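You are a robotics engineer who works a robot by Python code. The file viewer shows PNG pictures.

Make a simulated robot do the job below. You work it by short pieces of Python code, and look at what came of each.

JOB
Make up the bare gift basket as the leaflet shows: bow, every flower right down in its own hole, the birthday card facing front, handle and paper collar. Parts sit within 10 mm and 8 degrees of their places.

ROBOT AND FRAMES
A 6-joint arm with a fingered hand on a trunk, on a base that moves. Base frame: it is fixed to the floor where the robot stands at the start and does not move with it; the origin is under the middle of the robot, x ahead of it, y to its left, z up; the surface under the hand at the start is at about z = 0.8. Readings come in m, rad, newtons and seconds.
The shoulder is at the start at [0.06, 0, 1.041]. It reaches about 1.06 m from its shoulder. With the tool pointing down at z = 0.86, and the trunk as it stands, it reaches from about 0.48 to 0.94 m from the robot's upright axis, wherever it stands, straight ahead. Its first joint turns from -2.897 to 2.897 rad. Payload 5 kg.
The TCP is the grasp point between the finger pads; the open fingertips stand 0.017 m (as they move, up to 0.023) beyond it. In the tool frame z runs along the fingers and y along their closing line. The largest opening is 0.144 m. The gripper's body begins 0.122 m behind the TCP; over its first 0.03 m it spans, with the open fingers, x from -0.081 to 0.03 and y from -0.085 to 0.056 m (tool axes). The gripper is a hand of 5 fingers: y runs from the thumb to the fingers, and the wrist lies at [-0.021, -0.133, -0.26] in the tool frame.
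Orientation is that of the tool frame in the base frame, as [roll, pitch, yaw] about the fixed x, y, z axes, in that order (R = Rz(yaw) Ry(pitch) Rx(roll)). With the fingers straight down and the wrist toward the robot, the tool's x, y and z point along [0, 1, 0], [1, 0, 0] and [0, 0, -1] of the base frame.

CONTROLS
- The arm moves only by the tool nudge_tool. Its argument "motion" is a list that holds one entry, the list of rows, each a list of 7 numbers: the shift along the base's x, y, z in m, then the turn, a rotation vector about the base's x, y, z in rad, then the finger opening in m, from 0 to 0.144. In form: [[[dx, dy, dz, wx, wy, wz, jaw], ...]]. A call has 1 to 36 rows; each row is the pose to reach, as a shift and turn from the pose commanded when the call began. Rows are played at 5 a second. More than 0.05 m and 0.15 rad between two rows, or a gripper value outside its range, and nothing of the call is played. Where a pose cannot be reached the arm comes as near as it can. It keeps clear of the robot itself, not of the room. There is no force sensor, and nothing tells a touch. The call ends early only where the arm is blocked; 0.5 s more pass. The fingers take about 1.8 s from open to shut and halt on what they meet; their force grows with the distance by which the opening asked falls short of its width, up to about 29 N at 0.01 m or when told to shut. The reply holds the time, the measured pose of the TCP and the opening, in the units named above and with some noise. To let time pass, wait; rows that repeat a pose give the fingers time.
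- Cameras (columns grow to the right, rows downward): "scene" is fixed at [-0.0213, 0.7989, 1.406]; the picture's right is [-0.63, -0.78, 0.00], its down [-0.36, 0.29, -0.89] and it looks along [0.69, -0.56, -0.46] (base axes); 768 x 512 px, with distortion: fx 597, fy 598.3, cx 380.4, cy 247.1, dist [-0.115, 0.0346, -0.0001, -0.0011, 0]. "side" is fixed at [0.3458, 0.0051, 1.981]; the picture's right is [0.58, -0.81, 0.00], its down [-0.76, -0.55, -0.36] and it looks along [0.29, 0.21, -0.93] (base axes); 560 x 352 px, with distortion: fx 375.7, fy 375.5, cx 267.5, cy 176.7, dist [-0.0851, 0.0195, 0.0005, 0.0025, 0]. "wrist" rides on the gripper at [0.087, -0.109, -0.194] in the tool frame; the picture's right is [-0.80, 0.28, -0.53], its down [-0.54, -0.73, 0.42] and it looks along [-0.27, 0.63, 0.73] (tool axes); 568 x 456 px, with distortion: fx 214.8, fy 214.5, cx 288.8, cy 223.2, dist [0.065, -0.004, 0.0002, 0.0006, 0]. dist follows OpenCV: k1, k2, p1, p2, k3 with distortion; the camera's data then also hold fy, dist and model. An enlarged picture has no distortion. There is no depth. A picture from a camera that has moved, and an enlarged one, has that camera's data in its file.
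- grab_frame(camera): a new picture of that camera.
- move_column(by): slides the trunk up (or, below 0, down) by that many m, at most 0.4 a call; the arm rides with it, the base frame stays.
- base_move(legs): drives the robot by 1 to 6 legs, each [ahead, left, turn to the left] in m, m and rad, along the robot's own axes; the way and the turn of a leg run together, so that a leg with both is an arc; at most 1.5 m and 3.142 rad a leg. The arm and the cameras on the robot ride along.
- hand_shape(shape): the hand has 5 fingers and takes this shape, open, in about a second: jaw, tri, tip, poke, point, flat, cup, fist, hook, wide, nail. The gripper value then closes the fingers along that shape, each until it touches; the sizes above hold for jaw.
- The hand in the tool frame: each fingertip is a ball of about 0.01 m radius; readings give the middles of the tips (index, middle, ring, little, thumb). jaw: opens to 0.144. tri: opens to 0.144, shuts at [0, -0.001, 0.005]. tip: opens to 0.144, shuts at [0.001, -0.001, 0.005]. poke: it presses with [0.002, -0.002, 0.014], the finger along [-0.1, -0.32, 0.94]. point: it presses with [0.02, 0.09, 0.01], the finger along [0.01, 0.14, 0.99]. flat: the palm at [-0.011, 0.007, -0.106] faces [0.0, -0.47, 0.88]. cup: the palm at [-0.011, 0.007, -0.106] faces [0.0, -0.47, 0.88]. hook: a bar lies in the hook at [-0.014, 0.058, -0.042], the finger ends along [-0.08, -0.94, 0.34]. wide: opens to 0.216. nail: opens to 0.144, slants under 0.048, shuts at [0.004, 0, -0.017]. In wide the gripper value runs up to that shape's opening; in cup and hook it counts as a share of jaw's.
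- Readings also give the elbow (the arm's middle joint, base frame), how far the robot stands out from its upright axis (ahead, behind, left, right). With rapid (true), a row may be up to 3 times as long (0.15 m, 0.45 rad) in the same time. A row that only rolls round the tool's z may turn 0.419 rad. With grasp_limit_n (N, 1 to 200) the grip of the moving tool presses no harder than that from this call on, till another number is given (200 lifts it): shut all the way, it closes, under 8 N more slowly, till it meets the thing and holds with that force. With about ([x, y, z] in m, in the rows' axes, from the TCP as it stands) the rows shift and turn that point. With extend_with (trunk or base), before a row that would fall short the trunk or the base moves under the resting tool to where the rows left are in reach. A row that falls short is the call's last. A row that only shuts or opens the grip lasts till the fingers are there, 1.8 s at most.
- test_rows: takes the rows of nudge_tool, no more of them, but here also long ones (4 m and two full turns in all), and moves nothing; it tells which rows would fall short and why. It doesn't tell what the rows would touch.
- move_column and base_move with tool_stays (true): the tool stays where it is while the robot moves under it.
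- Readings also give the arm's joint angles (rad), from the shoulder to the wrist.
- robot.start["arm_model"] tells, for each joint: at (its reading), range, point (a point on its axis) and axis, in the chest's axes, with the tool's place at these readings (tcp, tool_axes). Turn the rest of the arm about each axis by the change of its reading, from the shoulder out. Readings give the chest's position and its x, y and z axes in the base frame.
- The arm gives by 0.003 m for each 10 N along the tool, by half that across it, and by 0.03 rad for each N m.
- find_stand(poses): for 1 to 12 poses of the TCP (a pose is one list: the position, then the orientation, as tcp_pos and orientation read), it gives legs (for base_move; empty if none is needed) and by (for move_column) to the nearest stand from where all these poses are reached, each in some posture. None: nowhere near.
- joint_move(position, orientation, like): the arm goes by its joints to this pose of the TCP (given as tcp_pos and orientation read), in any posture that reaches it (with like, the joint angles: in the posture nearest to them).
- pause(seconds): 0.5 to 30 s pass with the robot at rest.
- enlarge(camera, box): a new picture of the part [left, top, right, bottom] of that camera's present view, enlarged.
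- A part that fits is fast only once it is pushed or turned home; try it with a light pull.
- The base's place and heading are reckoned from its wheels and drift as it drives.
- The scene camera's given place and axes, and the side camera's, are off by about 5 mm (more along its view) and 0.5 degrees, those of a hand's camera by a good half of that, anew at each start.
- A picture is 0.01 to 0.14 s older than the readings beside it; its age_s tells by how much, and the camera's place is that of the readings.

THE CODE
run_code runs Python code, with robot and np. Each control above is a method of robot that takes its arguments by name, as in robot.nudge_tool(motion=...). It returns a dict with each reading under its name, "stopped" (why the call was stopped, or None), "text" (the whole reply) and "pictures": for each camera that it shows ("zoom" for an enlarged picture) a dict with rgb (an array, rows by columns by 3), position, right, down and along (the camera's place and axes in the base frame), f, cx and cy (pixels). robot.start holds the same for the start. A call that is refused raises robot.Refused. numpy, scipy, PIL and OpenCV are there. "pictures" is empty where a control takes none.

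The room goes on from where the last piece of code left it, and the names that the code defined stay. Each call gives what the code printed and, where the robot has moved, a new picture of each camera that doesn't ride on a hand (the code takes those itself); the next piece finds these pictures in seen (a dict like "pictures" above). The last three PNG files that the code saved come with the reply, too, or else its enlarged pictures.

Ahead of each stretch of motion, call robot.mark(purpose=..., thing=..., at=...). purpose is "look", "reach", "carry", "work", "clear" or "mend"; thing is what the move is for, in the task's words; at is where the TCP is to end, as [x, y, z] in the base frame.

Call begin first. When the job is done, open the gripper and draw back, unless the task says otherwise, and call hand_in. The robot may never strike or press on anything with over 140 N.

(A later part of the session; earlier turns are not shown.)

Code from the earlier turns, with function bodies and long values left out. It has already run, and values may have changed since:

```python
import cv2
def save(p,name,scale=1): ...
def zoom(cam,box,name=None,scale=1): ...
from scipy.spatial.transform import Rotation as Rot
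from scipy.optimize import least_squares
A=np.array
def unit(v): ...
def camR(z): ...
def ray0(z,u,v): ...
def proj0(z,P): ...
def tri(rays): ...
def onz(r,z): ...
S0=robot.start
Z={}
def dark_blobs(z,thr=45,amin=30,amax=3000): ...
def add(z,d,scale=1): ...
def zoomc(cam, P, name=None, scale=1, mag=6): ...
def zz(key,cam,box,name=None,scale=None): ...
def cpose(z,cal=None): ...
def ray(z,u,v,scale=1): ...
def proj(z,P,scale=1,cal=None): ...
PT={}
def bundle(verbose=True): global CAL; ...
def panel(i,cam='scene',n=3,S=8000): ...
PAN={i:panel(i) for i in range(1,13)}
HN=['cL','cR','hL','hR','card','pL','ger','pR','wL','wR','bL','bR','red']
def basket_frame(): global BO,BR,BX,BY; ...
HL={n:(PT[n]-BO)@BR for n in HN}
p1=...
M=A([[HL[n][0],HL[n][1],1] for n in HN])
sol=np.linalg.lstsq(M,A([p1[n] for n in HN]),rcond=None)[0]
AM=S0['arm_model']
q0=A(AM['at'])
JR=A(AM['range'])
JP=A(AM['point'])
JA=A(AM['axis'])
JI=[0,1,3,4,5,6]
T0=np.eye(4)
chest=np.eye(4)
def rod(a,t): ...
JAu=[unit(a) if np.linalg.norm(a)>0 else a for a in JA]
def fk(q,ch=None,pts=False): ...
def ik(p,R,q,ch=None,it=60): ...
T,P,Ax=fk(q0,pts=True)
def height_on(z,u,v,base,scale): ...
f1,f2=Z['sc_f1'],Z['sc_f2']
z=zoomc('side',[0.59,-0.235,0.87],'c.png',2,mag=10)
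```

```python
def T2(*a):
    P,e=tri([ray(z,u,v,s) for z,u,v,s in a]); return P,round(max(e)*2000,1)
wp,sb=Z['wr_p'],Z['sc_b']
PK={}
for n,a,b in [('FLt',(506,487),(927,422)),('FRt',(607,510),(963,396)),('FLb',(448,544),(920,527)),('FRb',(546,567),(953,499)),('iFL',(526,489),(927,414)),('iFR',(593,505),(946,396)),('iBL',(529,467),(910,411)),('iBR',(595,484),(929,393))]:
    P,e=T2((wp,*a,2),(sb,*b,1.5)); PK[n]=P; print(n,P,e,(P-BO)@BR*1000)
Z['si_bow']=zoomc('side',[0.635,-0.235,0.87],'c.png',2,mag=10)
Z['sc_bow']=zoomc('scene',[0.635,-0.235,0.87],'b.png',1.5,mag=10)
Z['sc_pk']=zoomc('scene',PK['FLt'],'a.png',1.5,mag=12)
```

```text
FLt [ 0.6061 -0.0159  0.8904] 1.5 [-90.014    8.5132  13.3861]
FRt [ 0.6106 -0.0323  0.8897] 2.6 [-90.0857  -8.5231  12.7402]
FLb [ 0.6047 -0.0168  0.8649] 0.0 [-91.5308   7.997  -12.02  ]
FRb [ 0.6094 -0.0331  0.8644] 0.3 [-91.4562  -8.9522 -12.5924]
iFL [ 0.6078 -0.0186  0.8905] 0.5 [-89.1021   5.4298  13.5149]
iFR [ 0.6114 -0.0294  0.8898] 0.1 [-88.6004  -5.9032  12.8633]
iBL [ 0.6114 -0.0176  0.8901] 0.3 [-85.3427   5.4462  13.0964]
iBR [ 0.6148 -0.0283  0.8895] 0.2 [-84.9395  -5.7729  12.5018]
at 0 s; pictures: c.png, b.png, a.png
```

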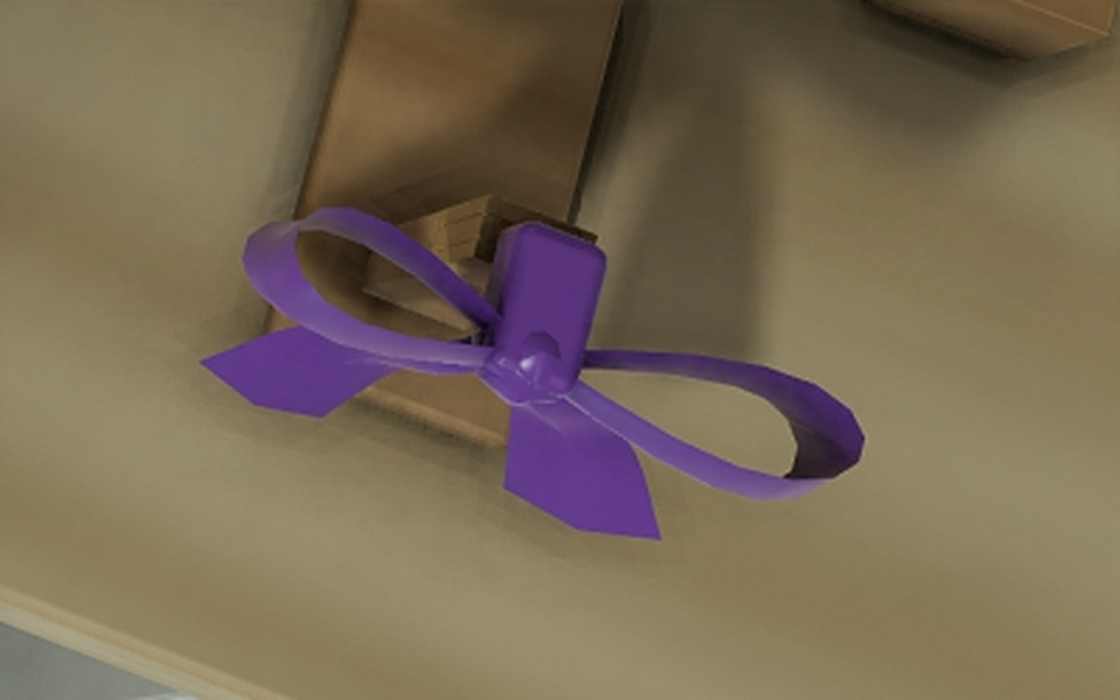

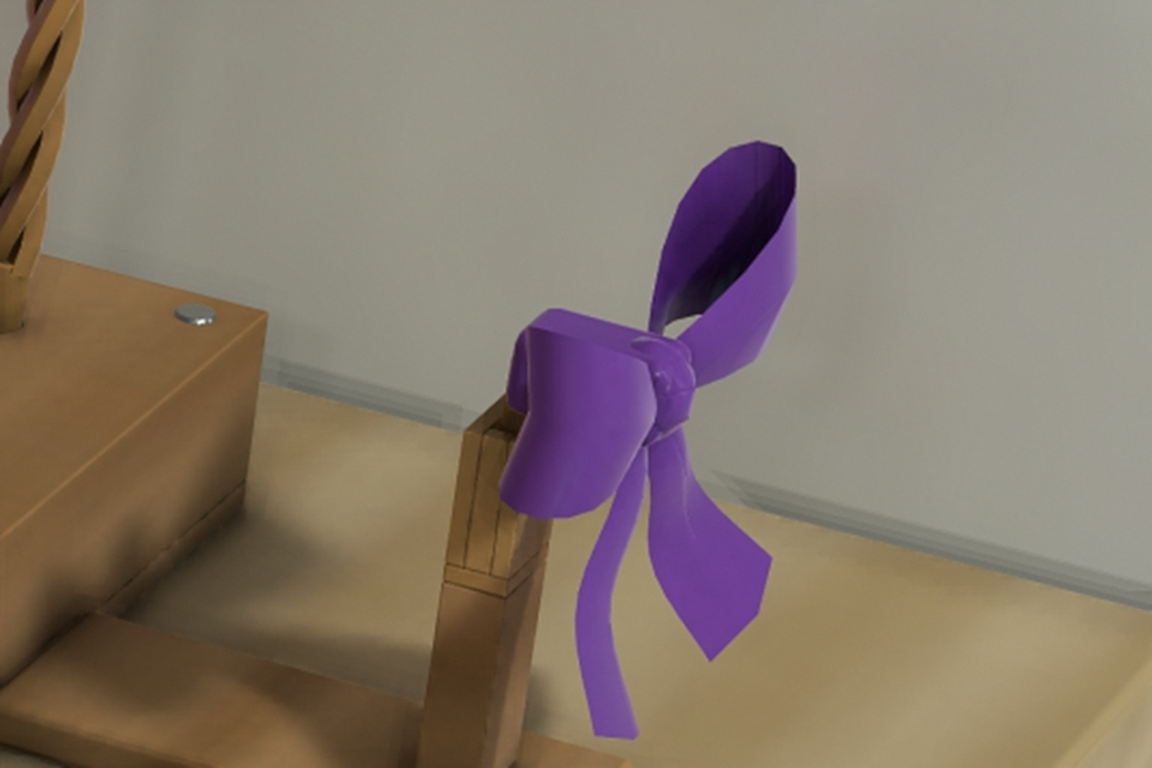

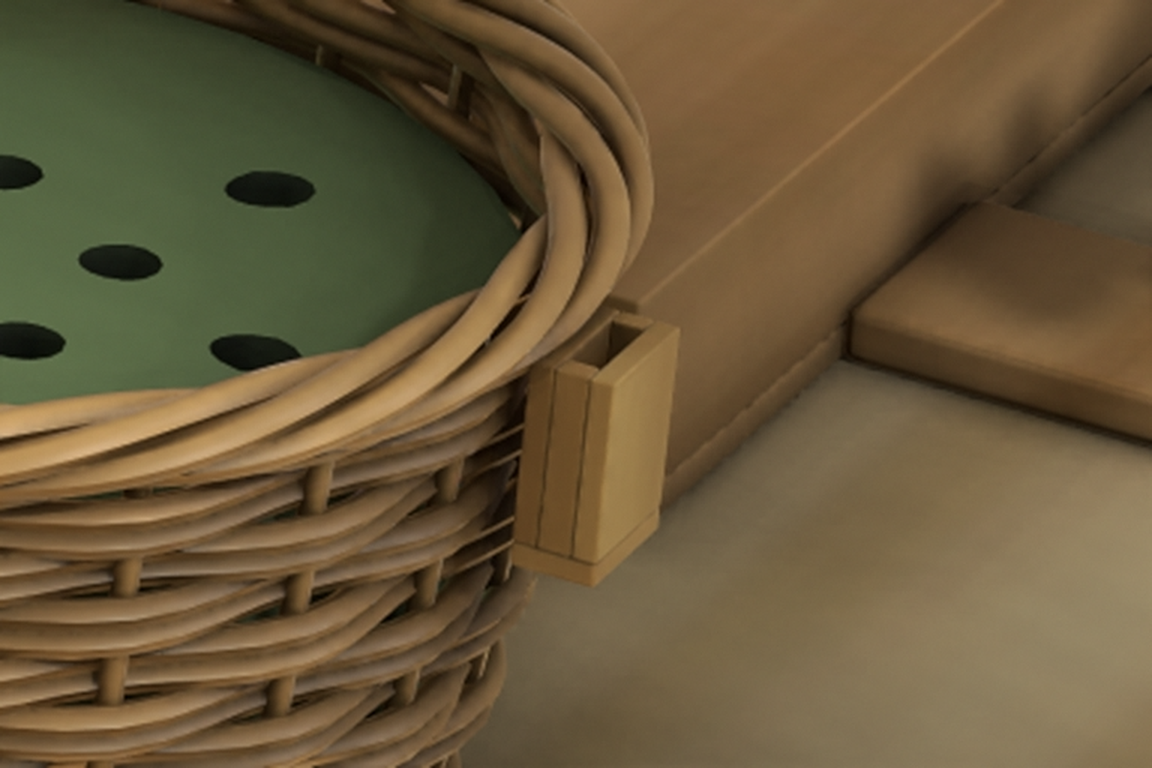

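```python
d=PT['shL']-PT['shR']+PT['sFL']-PT['sFR']+PT['sBL']-PT['sBR']; d[2]=0; SY=unit(d); SX=np.cross(SY,[0,0,1]); SR=np.stack([SX,SY,[0,0,1]],1); SO=(PT['shL']+PT['shR'])/2
print(np.degrees(np.arctan2(SX[1],SX[0])),SO)
a,b=Z['si_bow'],Z['sc_bow']
for n,p,q in [('tailR out',(661,540),(772,558)),('tailR in',(505,487),(711,661)),('tailL out',(201,362),(637,739)),('blockBR',(604,250),(553,308)),('post top BL',(491,195),(466,431)),('knot top',(540,345),(655,342)),('loopR top',(864,440),(780,145))]:
    P,e=T2((a,*p,2),(b,*q,1.5)); print(n,P,e,(P-SO)@SR*1000)
def sect(z,u,v,s,y):  # cut with plane at stand-local Y
    o,dd=ray(z,u,v,s); t=(y-(o-SO)@SY)/(dd@SY); return ((o+t*dd)-SO)@SR*1000
for n,q,y in [('post BL top',(466,431),.0085),('post BL bot',(446,580),.0085),('post FL bot',(505,596),.0085),('slot back',(483,430),.0085),('slot front',(503,435),.0085),('block BL bot',(507,402),.007),('block BL top',(521,334),.007),('block BR top',(550,308),-.007),('knot front',(696,385),0),('knot bottom',(665,435),0)]:
    print(n,sect(b,*q,1.5,y))
print('table',T2((Z['sc_s'],1100,518,1.5),(Z['sc_s'],1100,518,1.5)) if 0 else '')
def fitline(z,P0,P1,kind='green',n=25,half=0.007,show=None):
    # centre points of a coloured rod near the projected segment
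    im=z['rgb'].astype(np.float32)
    if kind=='green': sc=(im[...,1]-np.maximum(im[...,0],im[...,2]))/(im.sum(2)/3+10); th=0.17
    a,b=proj(z,P0),proj(z,P1); t=unit(b-a); nn=A([-t[1],t[0]])
    o,_=cpose(z); pts=[];ws=[]
    for s in np.linspace(0,1,n):
        P=P0+(P1-P0)*s; c=proj(z,P); k=z['f']/((P-o)@camR(z)[:,2]); L=half*k
        ss=np.arange(-L,L,0.25); xy=c+ss[:,None]*nn
        if xy.min()<1 or xy[:,0].max()>im.shape[1]-2 or xy[:,1].max()>im.shape[0]-2: continue
        v=cv2.remap(sc,xy[None,:,0].astype(np.float32),xy[None,:,1].astype(np.float32),cv2.INTER_LINEAR)[0]
        pk=np.percentile(v,90)
        if pk<th: continue
        m=v>max(0.5*pk+0.5*max(np.percentile(v,10),-0.1),0.05)
        lab=np.cumsum(np.r_[0,np.diff(m.astype(int))!=0]); runs=[np.where(lab==l)[0] for l in np.unique(lab[m])]
        r=max(runs,key=len)
        if r[0]==0 or r[-1]==len(ss)-1: continue
        w=len(r)*0.25/k
        if not 0.004<w<0.0085: continue
        pts.append(c+nn*ss[r].mean()); ws.append(w)
    return A(pts),A(ws)
def line3d(views,P0,P1):
    # views: list of (z,pts); fit a 3D line
    dd=unit(P1-P0); e1=unit(np.cross(dd,[1,0.3,0.1])); e2=np.cross(dd,e1)
    rays=[ray(z,*p) for z,pts in views for p in pts]; O=A([r[0] for r in rays]); D=A([r[1] for r in rays])
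    def f(x):
        a=P0+x[0]*e1+x[1]*e2; b=P1+x[2]*e1+x[3]*e2; n=np.cross(D,unit(b-a)); n/=np.linalg.norm(n,axis=1)[:,None]
        return np.r_[((O-a)*n).sum(1)/0.0001,x/0.05]
    s=least_squares(f,np.zeros(4),loss='soft_l1',x_scale=.001); x=s.x
    return P0+x[0]*e1+x[1]*e2,P1+x[2]*e1+x[3]*e2,np.sqrt(np.mean(s.fun[:-4]**2))*0.1
up=A([0,0,1.]); RK={}
for n,h in [('ger',.15),('p1',.12),('p2',.12),('w1',.105),('w2',.105),('b1',.095),('b2',.095),('red',.095)]:
    P0=PT['k_'+n]+up*0.003;P1=P0+up*h; vs=[]
    for cam in ['scene','side']:
        z=zoomc(cam,(P0+P1)/2,mag=5); pts,w=fitline(z,P0,P1,half=0.009,n=40); vs.append((z,pts)); print('  ',cam,len(pts),np.median(w) if len(w) else 0,end='')
    a_,b_,e=line3d(vs,P0,P1); RK[n]=(a_,unit(b_-a_)); print(n,(a_-P0)*1000,unit(b_-a_),e)
```

```text
14.744440774909062 [ 0.7392 -0.1959  0.8348]
tailR out [ 0.6193 -0.2664  0.8371] 0.2 [-133.8297  -37.634     2.2804]
tailR in [ 0.614  -0.2453  0.8285] 0.5 [-133.588   -15.8869   -6.2952]
tailL out [ 0.598  -0.1976  0.8381] 6.0 [-136.9425   34.2773    3.2484]
blockBR [ 0.6394 -0.229   0.8821] 1.0 [-104.8969   -6.5899   47.3208]
post top BL [ 0.6412 -0.2147  0.8656] 0.3 [-99.4943   6.816   30.798 ]
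knot top [ 0.6213 -0.2278  0.8834] 1.5 [-122.079    -0.8392   48.6072]
loopR top [ 0.6323 -0.269   0.9   ] 3.0 [-121.9099  -43.4981   65.1596]
post BL top [-100.2143    8.5      31.5878]
post BL bot [-100.4807    8.5       7.2253]
post FL bot [-109.5859    8.5       7.2089]
slot back [-102.7008    8.5      32.4347]
slot front [-105.7523    8.5      32.4636]
block BL bot [-105.1292    7.       37.0729]
block BL top [-105.701     7.       48.1845]
block BR top [-104.8288   -7.       47.0122]
knot front [-129.9787   -0.       43.9518]
knot bottom [-126.6568   -0.       35.0026]
table 
   scene 36 0.0045436288867951   side 19 0.004149715193962398ger [-0.7663 -0.0847  0.    ] [-0.0381 -0.0088  0.9992] 0.03702842028976001
   scene 39 0.004744800235090706   side 33 0.0045426896298817p1 [-0.837  -0.1184  0.    ] [-0.0372 -0.0096  0.9993] 0.07164461602999238
   scene 28 0.004447352061883271   side 20 0.004213077001665804p2 [-0.4813 -0.1182  0.    ] [-0.0365 -0.0091  0.9993] 0.04601771786920797
   scene 20 0.0046541815449457295   side 24 0.004169769660696618w1 [-0.7752 -0.2818  0.    ] [-0.0366 -0.0082  0.9993] 0.039797914300211776
   scene 39 0.0043559250999719535   side 12 0.004454257435842142w2 [-0.6302 -0.1136  0.    ] [-0.0398 -0.0059  0.9992] 0.036922665662602605
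   scene 36 0.004590338452495757   side 33 0.004319722020813261b1 [-0.7156 -0.1212  0.    ] [-0.037  -0.009   0.9993] 0.04663777075834674
   scene 37 0.004378263947440364   side 26 0.004336045139948464b2 [-0.6323 -0.0827  0.    ] [-0.0377 -0.0078  0.9993] 0.03868280512104231
   scene 39 0.004451919328534959   side 5 0.004421631036532611red [-0.6366  0.0323  0.    ] [-0.0266 -0.0185  0.9995] 0.03151286969149193
at 0 s; pictures: 104_zoom.png, 105_zoom.png, 106_zoom.png
```

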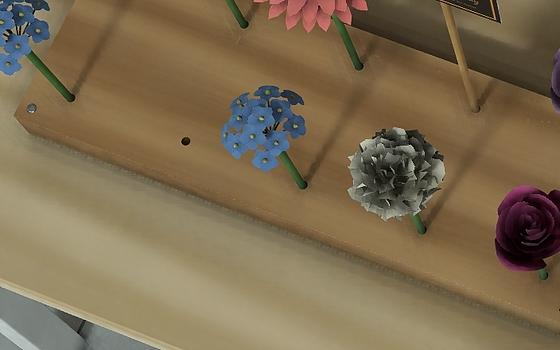

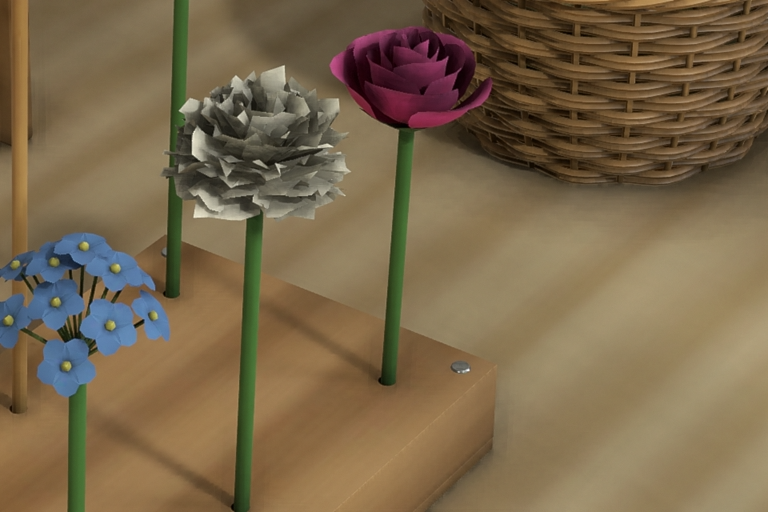

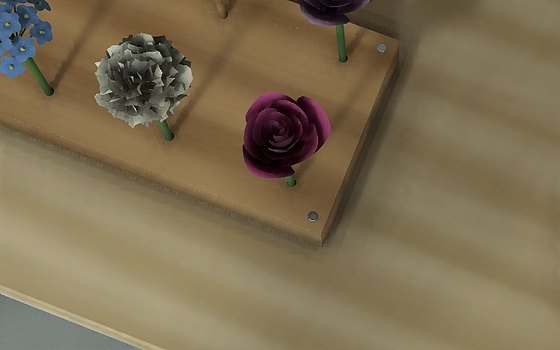

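```python
zz('sc_h0','scene',[470,0,700,160],'a.png')
robot.mark(purpose='reach',thing='bow',at=[0.627,-0.226,0.88])
r=robot.hand_shape(shape='tip'); print(r['text']); last=r
zz('sc_h1','scene',[470,0,700,160],'b.png')
zz('si_h1','side',[230,195,400,352],'c.png')
```

```text
clock: 0.9
tcp_pos: [0.5244, -0.0061, 1.1389]
orientation: [3.141, 0.0, 1.568]
opening: 0.1402
shape: tip
fingertips: [[-0.0004, 0.0758, 0.0064], [-0.013, -0.0044, -0.0605], [-0.0361, -0.01, -0.0762], [-0.0518, -0.0128, -0.0802], [-0.0004, -0.0826, 0.0025]]
joint angles: [0.082, -0.337, 0.0, 1.972, -0.206, 1.007, -0.374]
elbow: [-0.0185, 0.008, 1.3887]
trunk travel left (down, up): [-0.45, 0.14]
robot x, y, heading: [-0.0032, 0.0031, -0.006]
stands out: [0.614, 0.319, 0.319, 0.319]
chest position: [0.001, 0.0002, 1.0412]
chest axes: [[1.0, 0.0, -0.0003], [0.0, 1.0, -0.0004], [0.0003, 0.0004, 1.0]]
at 1 s; pictures: scene, side, a.png, b.png, c.png
```

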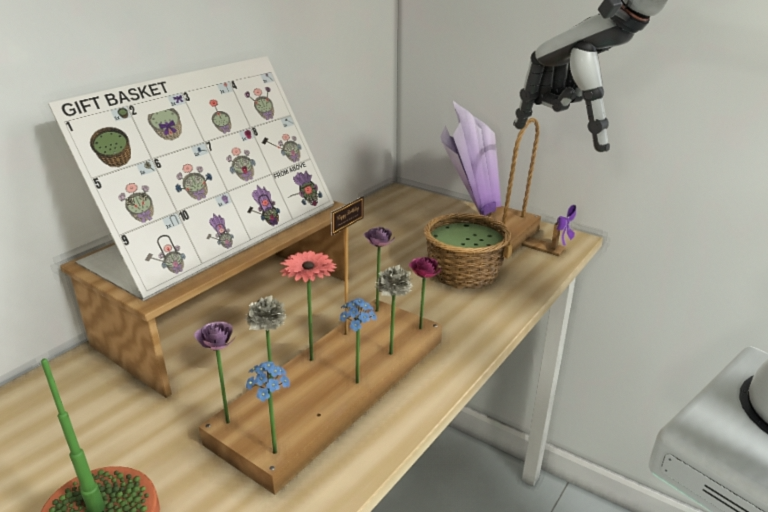

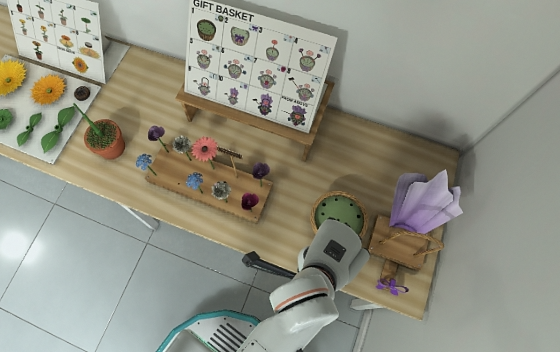

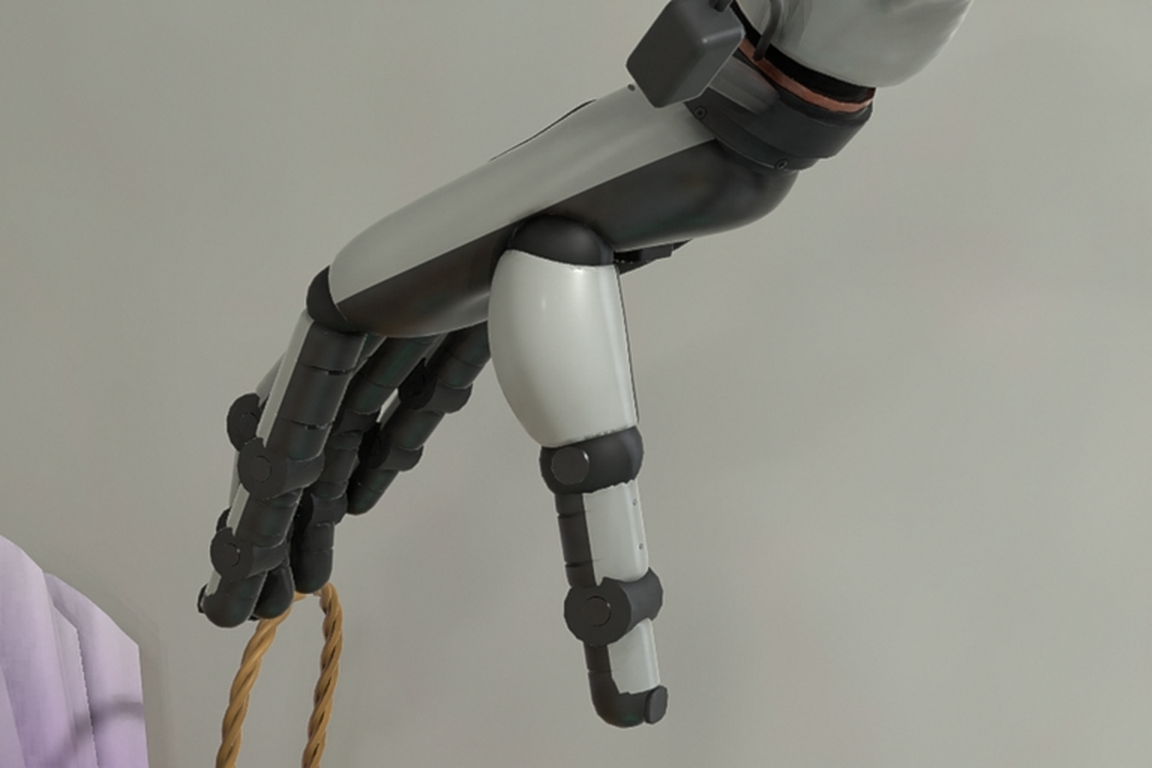

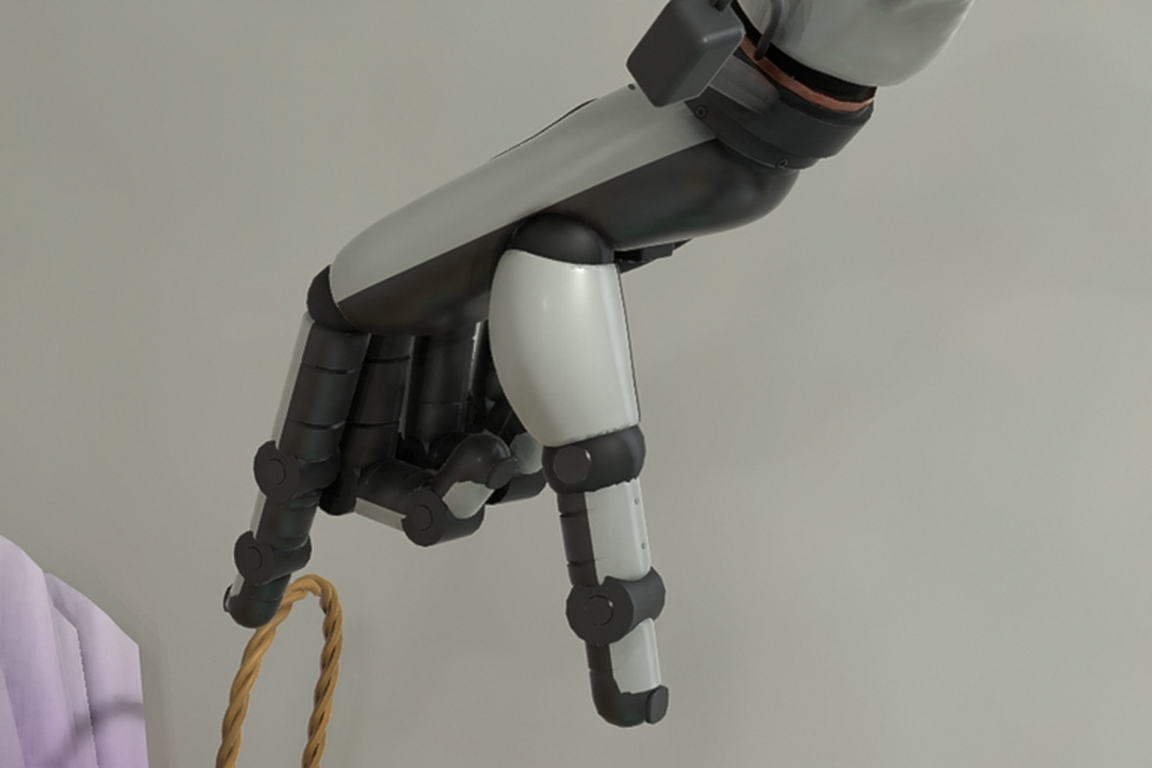

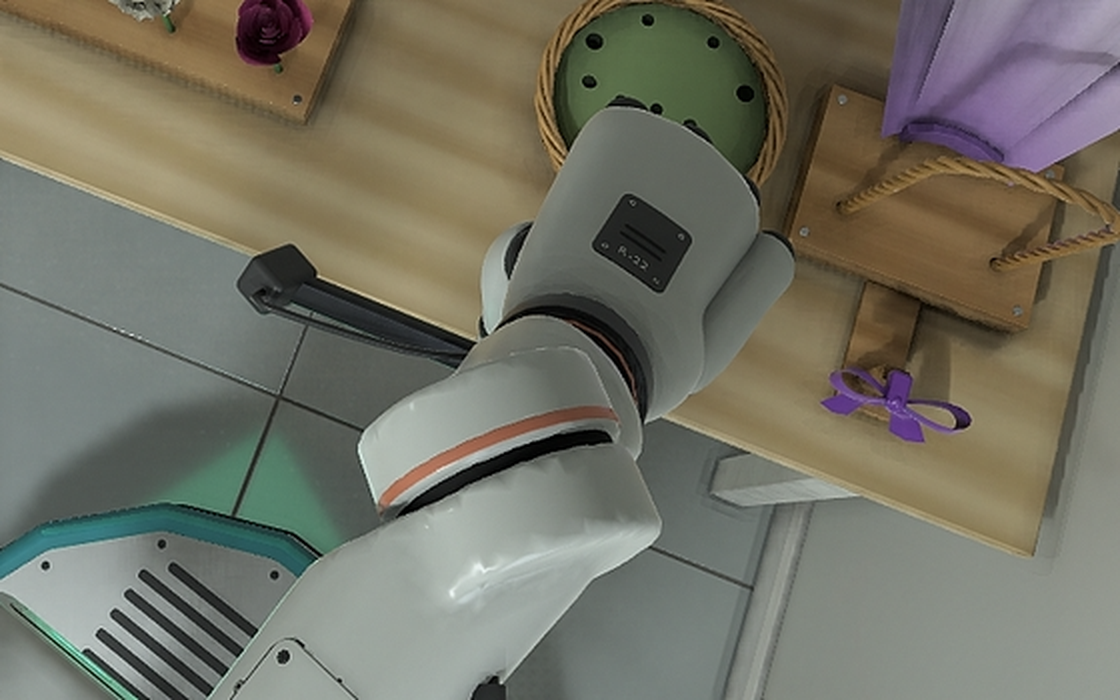

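```python
def pose(r): return A(r['tcp_pos'],float),Rot.from_euler('xyz',r['orientation']).as_matrix()
p,R=pose(last)
def toolpt(z,u,v,s,x,p,R):
    o,d=ray(z,u,v,s); o=(o-p)@R; d=d@R; return (o+d*(x-o[0])/d[0])*1000
h=Z['sc_h1']
for n,q,x in [('iMCP',(335,305),.012),('iPIP',(272,470),.018),('iDIP',(252,558),.014),('itip',(252,606),0),('tbase',(560,250),.008),('tMCP',(570,466),.016),('tIP',(598,610),.014),('ttip',(619,700),0),('mPIP',(335,490),-.005),('mDIP',(425,517),-.004),('mtip',(482,460),-.013),('cam',(685,50),.09),('wristring',(790,110),-.02)]:
    print(n,toolpt(h,*q,1.5,x,p,R))
print(proj(h,p+A(last['fingertips'])@R.T,1.5))
# rim, walls, table
print('table corner',T2((Z['sc_s'],1100,518,1.5),(Z['si_h1'],1034,556,2)))
tz=0.80
z=zz('sc_w','scene',[330,120,630,320],'a.png')
zz('sc_hd','scene',[425,90,585,235],'b.png'); zz('si_hd','side',[370,160,480,265],'c.png')
wb=Z['wr_b']
for zt in (0.895,0.90):
    print([np.round(np.linalg.norm((onz(ray(wb,u,v,2),zt)-BO+BX*.002)[:2])*1000,1) for u,v in [(500,90),(178,400),(970,590),(640,878),(280,190),(860,280),(260,670),(850,800)]])
    print([np.round(np.linalg.norm((onz(ray(sb,u,v,1.5),zt)-BO+BX*.002)[:2])*1000,1) for u,v in [(168,275),(950,325),(520,122),(560,433)]])
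```

```text
iMCP [  12.       45.1    -106.4389]
iPIP [ 18.      59.7558 -47.5906]
iDIP [ 14.      67.5812 -13.2849]
itip [ 0.    76.069  9.091]
tbase [   8.      -37.357  -133.8902]
tMCP [ 16.     -58.2936 -69.4059]
tIP [ 14.     -75.7834 -24.9072]
ttip [ -0.     -80.7793   7.4438]
mPIP [ -5.      48.3181 -39.045 ]
mDIP [ -4.       7.9401 -37.0114]
mtip [-13.      -5.841  -58.1435]
cam [  90.     -118.9146 -203.298 ]
wristring [ -20.      -91.5974 -178.633 ]
[[254.0001 598.9794]
 [479.4753 452.4653]
 [539.317  400.5151]
 [574.2665 384.345 ]
 [626.9535 686.8537]]
table corner (array([ 0.6072, -0.3702,  0.7984]), 1.2)
[np.float64(88.2), np.float64(85.7), np.float64(84.6), np.float64(82.8), np.float64(85.1), np.float64(83.4), np.float64(84.2), np.float64(81.6)]
[np.float64(89.6), np.float64(82.0), np.float64(87.7), np.float64(73.0)]
[np.float64(85.5), np.float64(86.9), np.float64(81.9), np.float64(84.2), np.float64(84.6), np.float64(79.2), np.float64(86.5), np.float64(81.2)]
[np.float64(90.5), np.float64(82.9), np.float64(76.6), np.float64(82.8)]
at 1 s; pictures: a.png, b.png, c.png
```

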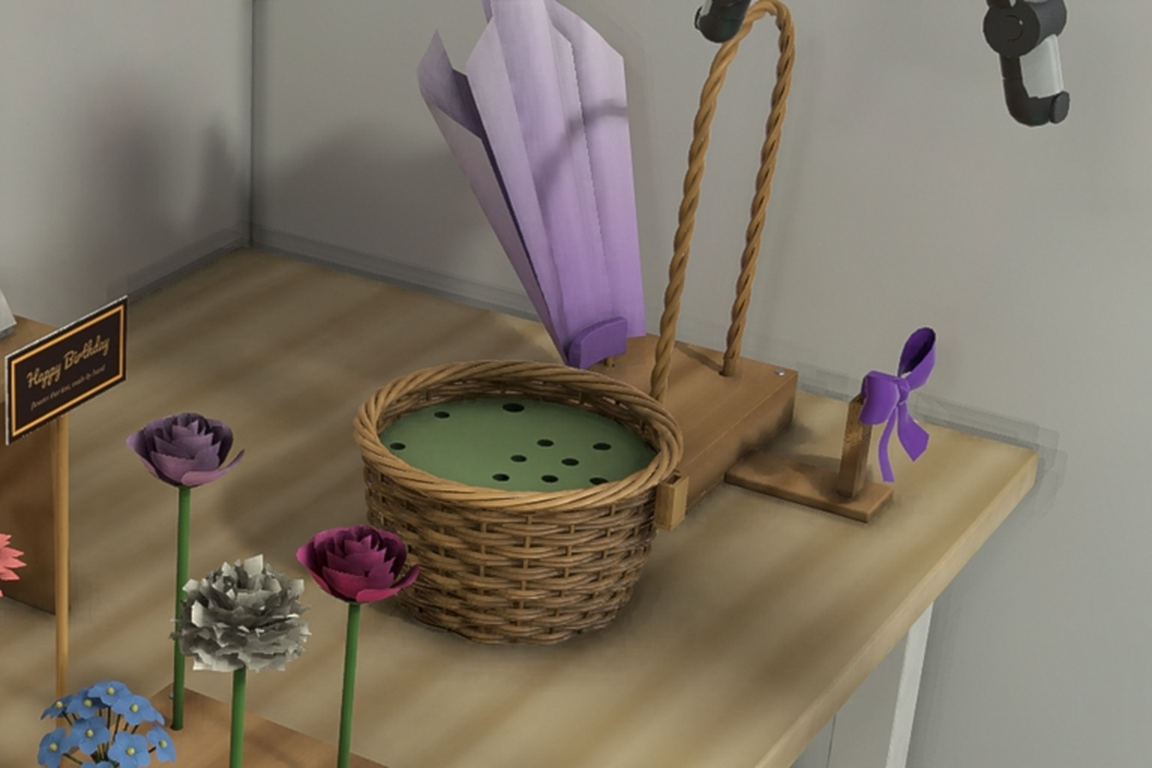

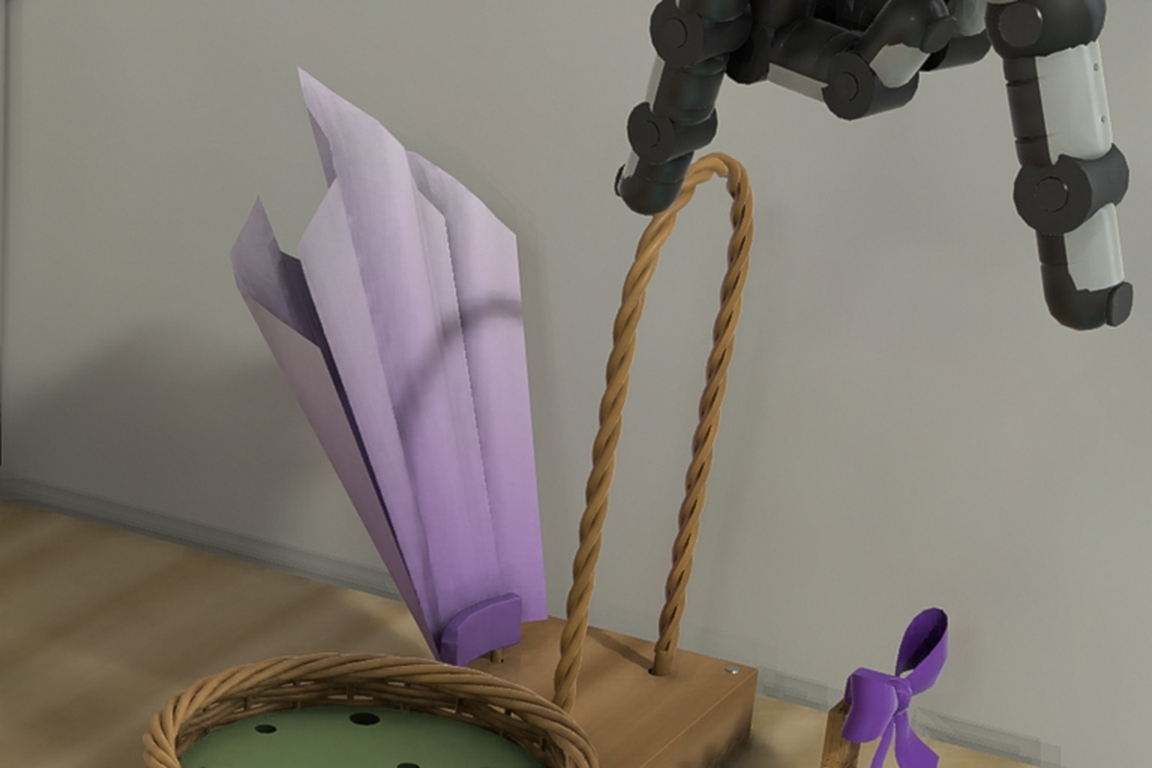

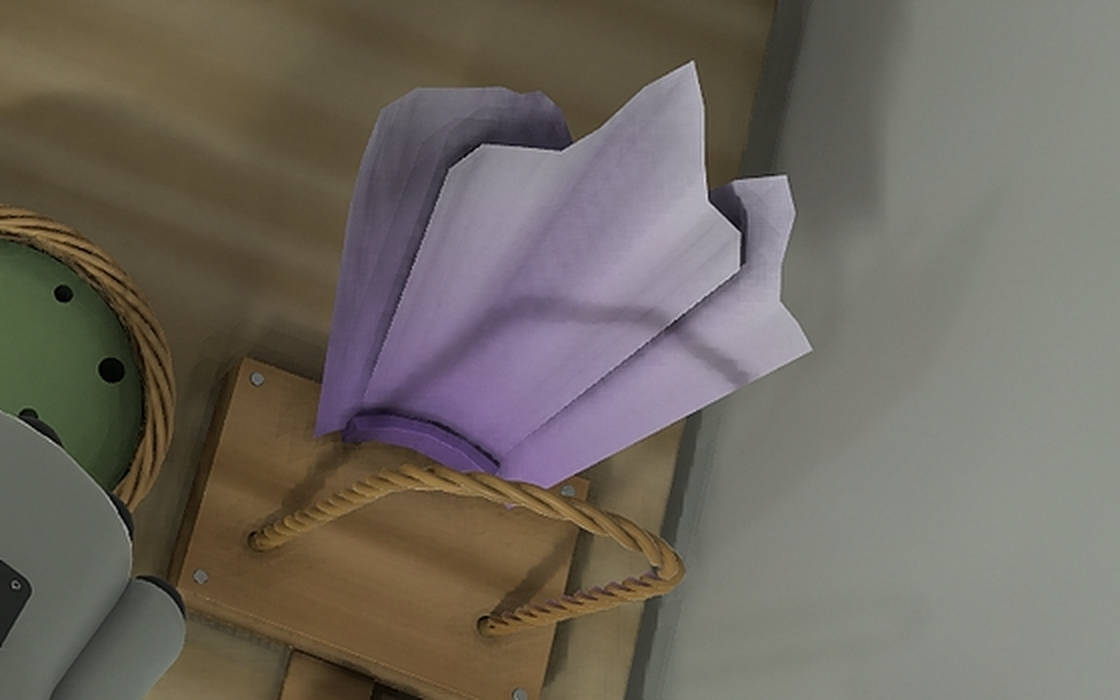

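```python
from scipy.ndimage import gaussian_filter1d
from scipy.spatial.transform import Slerp
def rv(R): return Rot.from_matrix(R).as_rotvec()
def RV(v): return Rot.from_rotvec(v).as_matrix()
JAW=0.144; LOG=[]
def plan(wps,start=None,v=0.035,w=0.12,blend=0.6,ease=2.0):
    """wps: (p,R,jaw[,step]) ; returns a list of (p,R,jaw) rows"""
    p0,R0=pose(last) if start is None else start[:2]
    pts=[(p0,R0,JAW if start is None else start[2])]; T=[0]
    for wp in wps:
        p,R,j=wp[:3]; a=pts[-1]
        p=a[0] if p is None else A(p,float); R=a[1] if R is None else R; j=a[2] if j is None else j
        st=wp[3] if len(wp)>3 else v
        T.append(T[-1]+max(np.linalg.norm(p-a[0])/st,np.linalg.norm(rv(R@a[1].T))/w,abs(j-a[2])/0.016,1e-3)); pts.append((p,R,j))
    T=A(T); dt=0.02; n=int(np.ceil(T[-1]/dt))+1; t=np.linspace(0,T[-1],n)
    Q=Slerp(T,Rot.from_matrix(A([a[1] for a in pts])))(np.clip(t,0,T[-1])).as_quat()
    for i in range(1,n):
        if Q[i]@Q[i-1]<0: Q[i]*=-1
    X=np.c_[A([np.interp(t,T,[a[0][k] for a in pts]) for k in range(3)]).T,Q,np.interp(t,T,[a[2] for a in pts])]
    if len(wps)>1 and blend>0:
        m=min(int(4*blend/dt),n-1); Xp=np.r_[2*X[0]-X[m:0:-1],X,2*X[-1]-X[-2:-m-2:-1]]
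        X=gaussian_filter1d(Xp,blend/dt,axis=0,mode='nearest')[m:m+n]; X[-1]=Xp[m+n-1]
    e=min(ease,T[-1]); N=max(1,int(np.ceil(T[-1]+e-0.2))); u=np.linspace(0,1,2001); fr=min(0.5,max(e/(T[-1]+e),1e-3))
    vel=np.minimum(1,np.minimum(u/fr,(1-u)/fr)); s=np.cumsum(vel); s=(s-s[0])/(s[-1]-s[0])
    ts=np.interp(np.arange(1,N+1)/N,u,s)*T[-1]
    Y=A([np.interp(ts,t,X[:,k]) for k in range(8)]).T
    return [(y[:3],Rot.from_quat(y[3:7]).as_matrix(),float(np.clip(y[7],0,0.144))) for y in Y]
def torows(path,base=None):
    p0,R0=pose(last) if base is None else base
    return [[float(x) for x in np.r_[p-p0,rv(R@R0.T),j]] for p,R,j in path]
def show(r):
    print('t',r['clock'],'p',r['tcp_pos'],'o',r['orientation'],'open',r['opening'],'tips',r['fingertips'][0],r['fingertips'][4],'q',r['joint angles'],'chest',r['chest position'],'STOP' if r['stopped'] else '',r['stopped'] or '')
def run(path,**kw):
    global last,JAW
    base=pose(last)
    while path:
        k=len(path) if len(path)<=36 else (len(path)+1)//2 if len(path)<=72 else 36
        part,path=path[:k],path[k:]
        r=robot.nudge_tool(motion=[torows(part,base)],**kw); last=r; JAW=part[-1][2]; LOG.append((part,r)); base=part[-1][:2]
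        if r['stopped']: print(r['text']); break
    show(r); p,R=pose(r); print('  err mm',(p-part[-1][0])*1000,'mrad',rv(R@part[-1][1].T)*1000,'rows',len(part))
    return r
def test(path):
    st=max(1,int(np.ceil(len(path)/35))); pp=path[::-1][::st][::-1]
    return robot.test_rows(motion=[torows(pp)])['text']
def jpath(path,q=None):
    q=A(last['joint angles']) if q is None else q; ch=np.eye(4); ch[:3,3]=last['chest position']; out=[]
    for p,R,j in path:
        q,e=ik(p,R,q,ch); out.append(np.r_[q,e])
    return A(out)
def SL(x,y,z): return SO+SR@A([x,y,z])/1000
def BL(x,y,z): return BO+BR@A([x,y,z])/1000
Rbow=np.stack([SY,SX,-up],1)
path=plan([(SL(-135,10,150),Rbow,0.05),(SL(-117.3,0,80),Rbow,0.046,0.025)])
print(len(path),test(path)); print(jpath(path)[-1])
robot.mark(purpose='reach',thing='bow',at=SL(-117.3,0,48.5).tolist())
run(path)
Z['w_bow1']=zoomc('wrist',SL(-112,0,48),'a.png',2,mag=5)
Z['s_bow1']=zoomc('scene',SL(-112,0,60),'b.png',1.5)
w=robot.grab_frame(camera='wrist')['pictures']['wrist']; save(w,'c.png',2)
```

```text
13 every row is in reach
fingertips at the last pose, as now bent (base frame): [[0.699, -0.206, 0.91], [0.624, -0.239, 0.976], [0.625, -0.263, 0.992], [0.627, -0.279, 0.996], [0.545, -0.247, 0.913]]
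[ 0.5653  0.3421  0.      1.7939  0.561   0.7981 -1.5612  0.    ]
t 4.5 p [0.6271, -0.2267, 0.9154] o [-3.141, -0.001, 1.83] open 0.047 tips [-0.0002, 0.0335, 0.0057] [-0.0001, -0.0344, 0.0042] q [0.565, 0.342, 0.0, 1.787, 0.555, 0.806, -1.559] chest [0.0019, -0.0005, 1.0403]  
  err mm [ 1.3755 -0.9096  0.5834] mrad [0.8155 0.8284 1.8649] rows 13
at 5 s; pictures: scene, side, a.png, b.png, c.png
```

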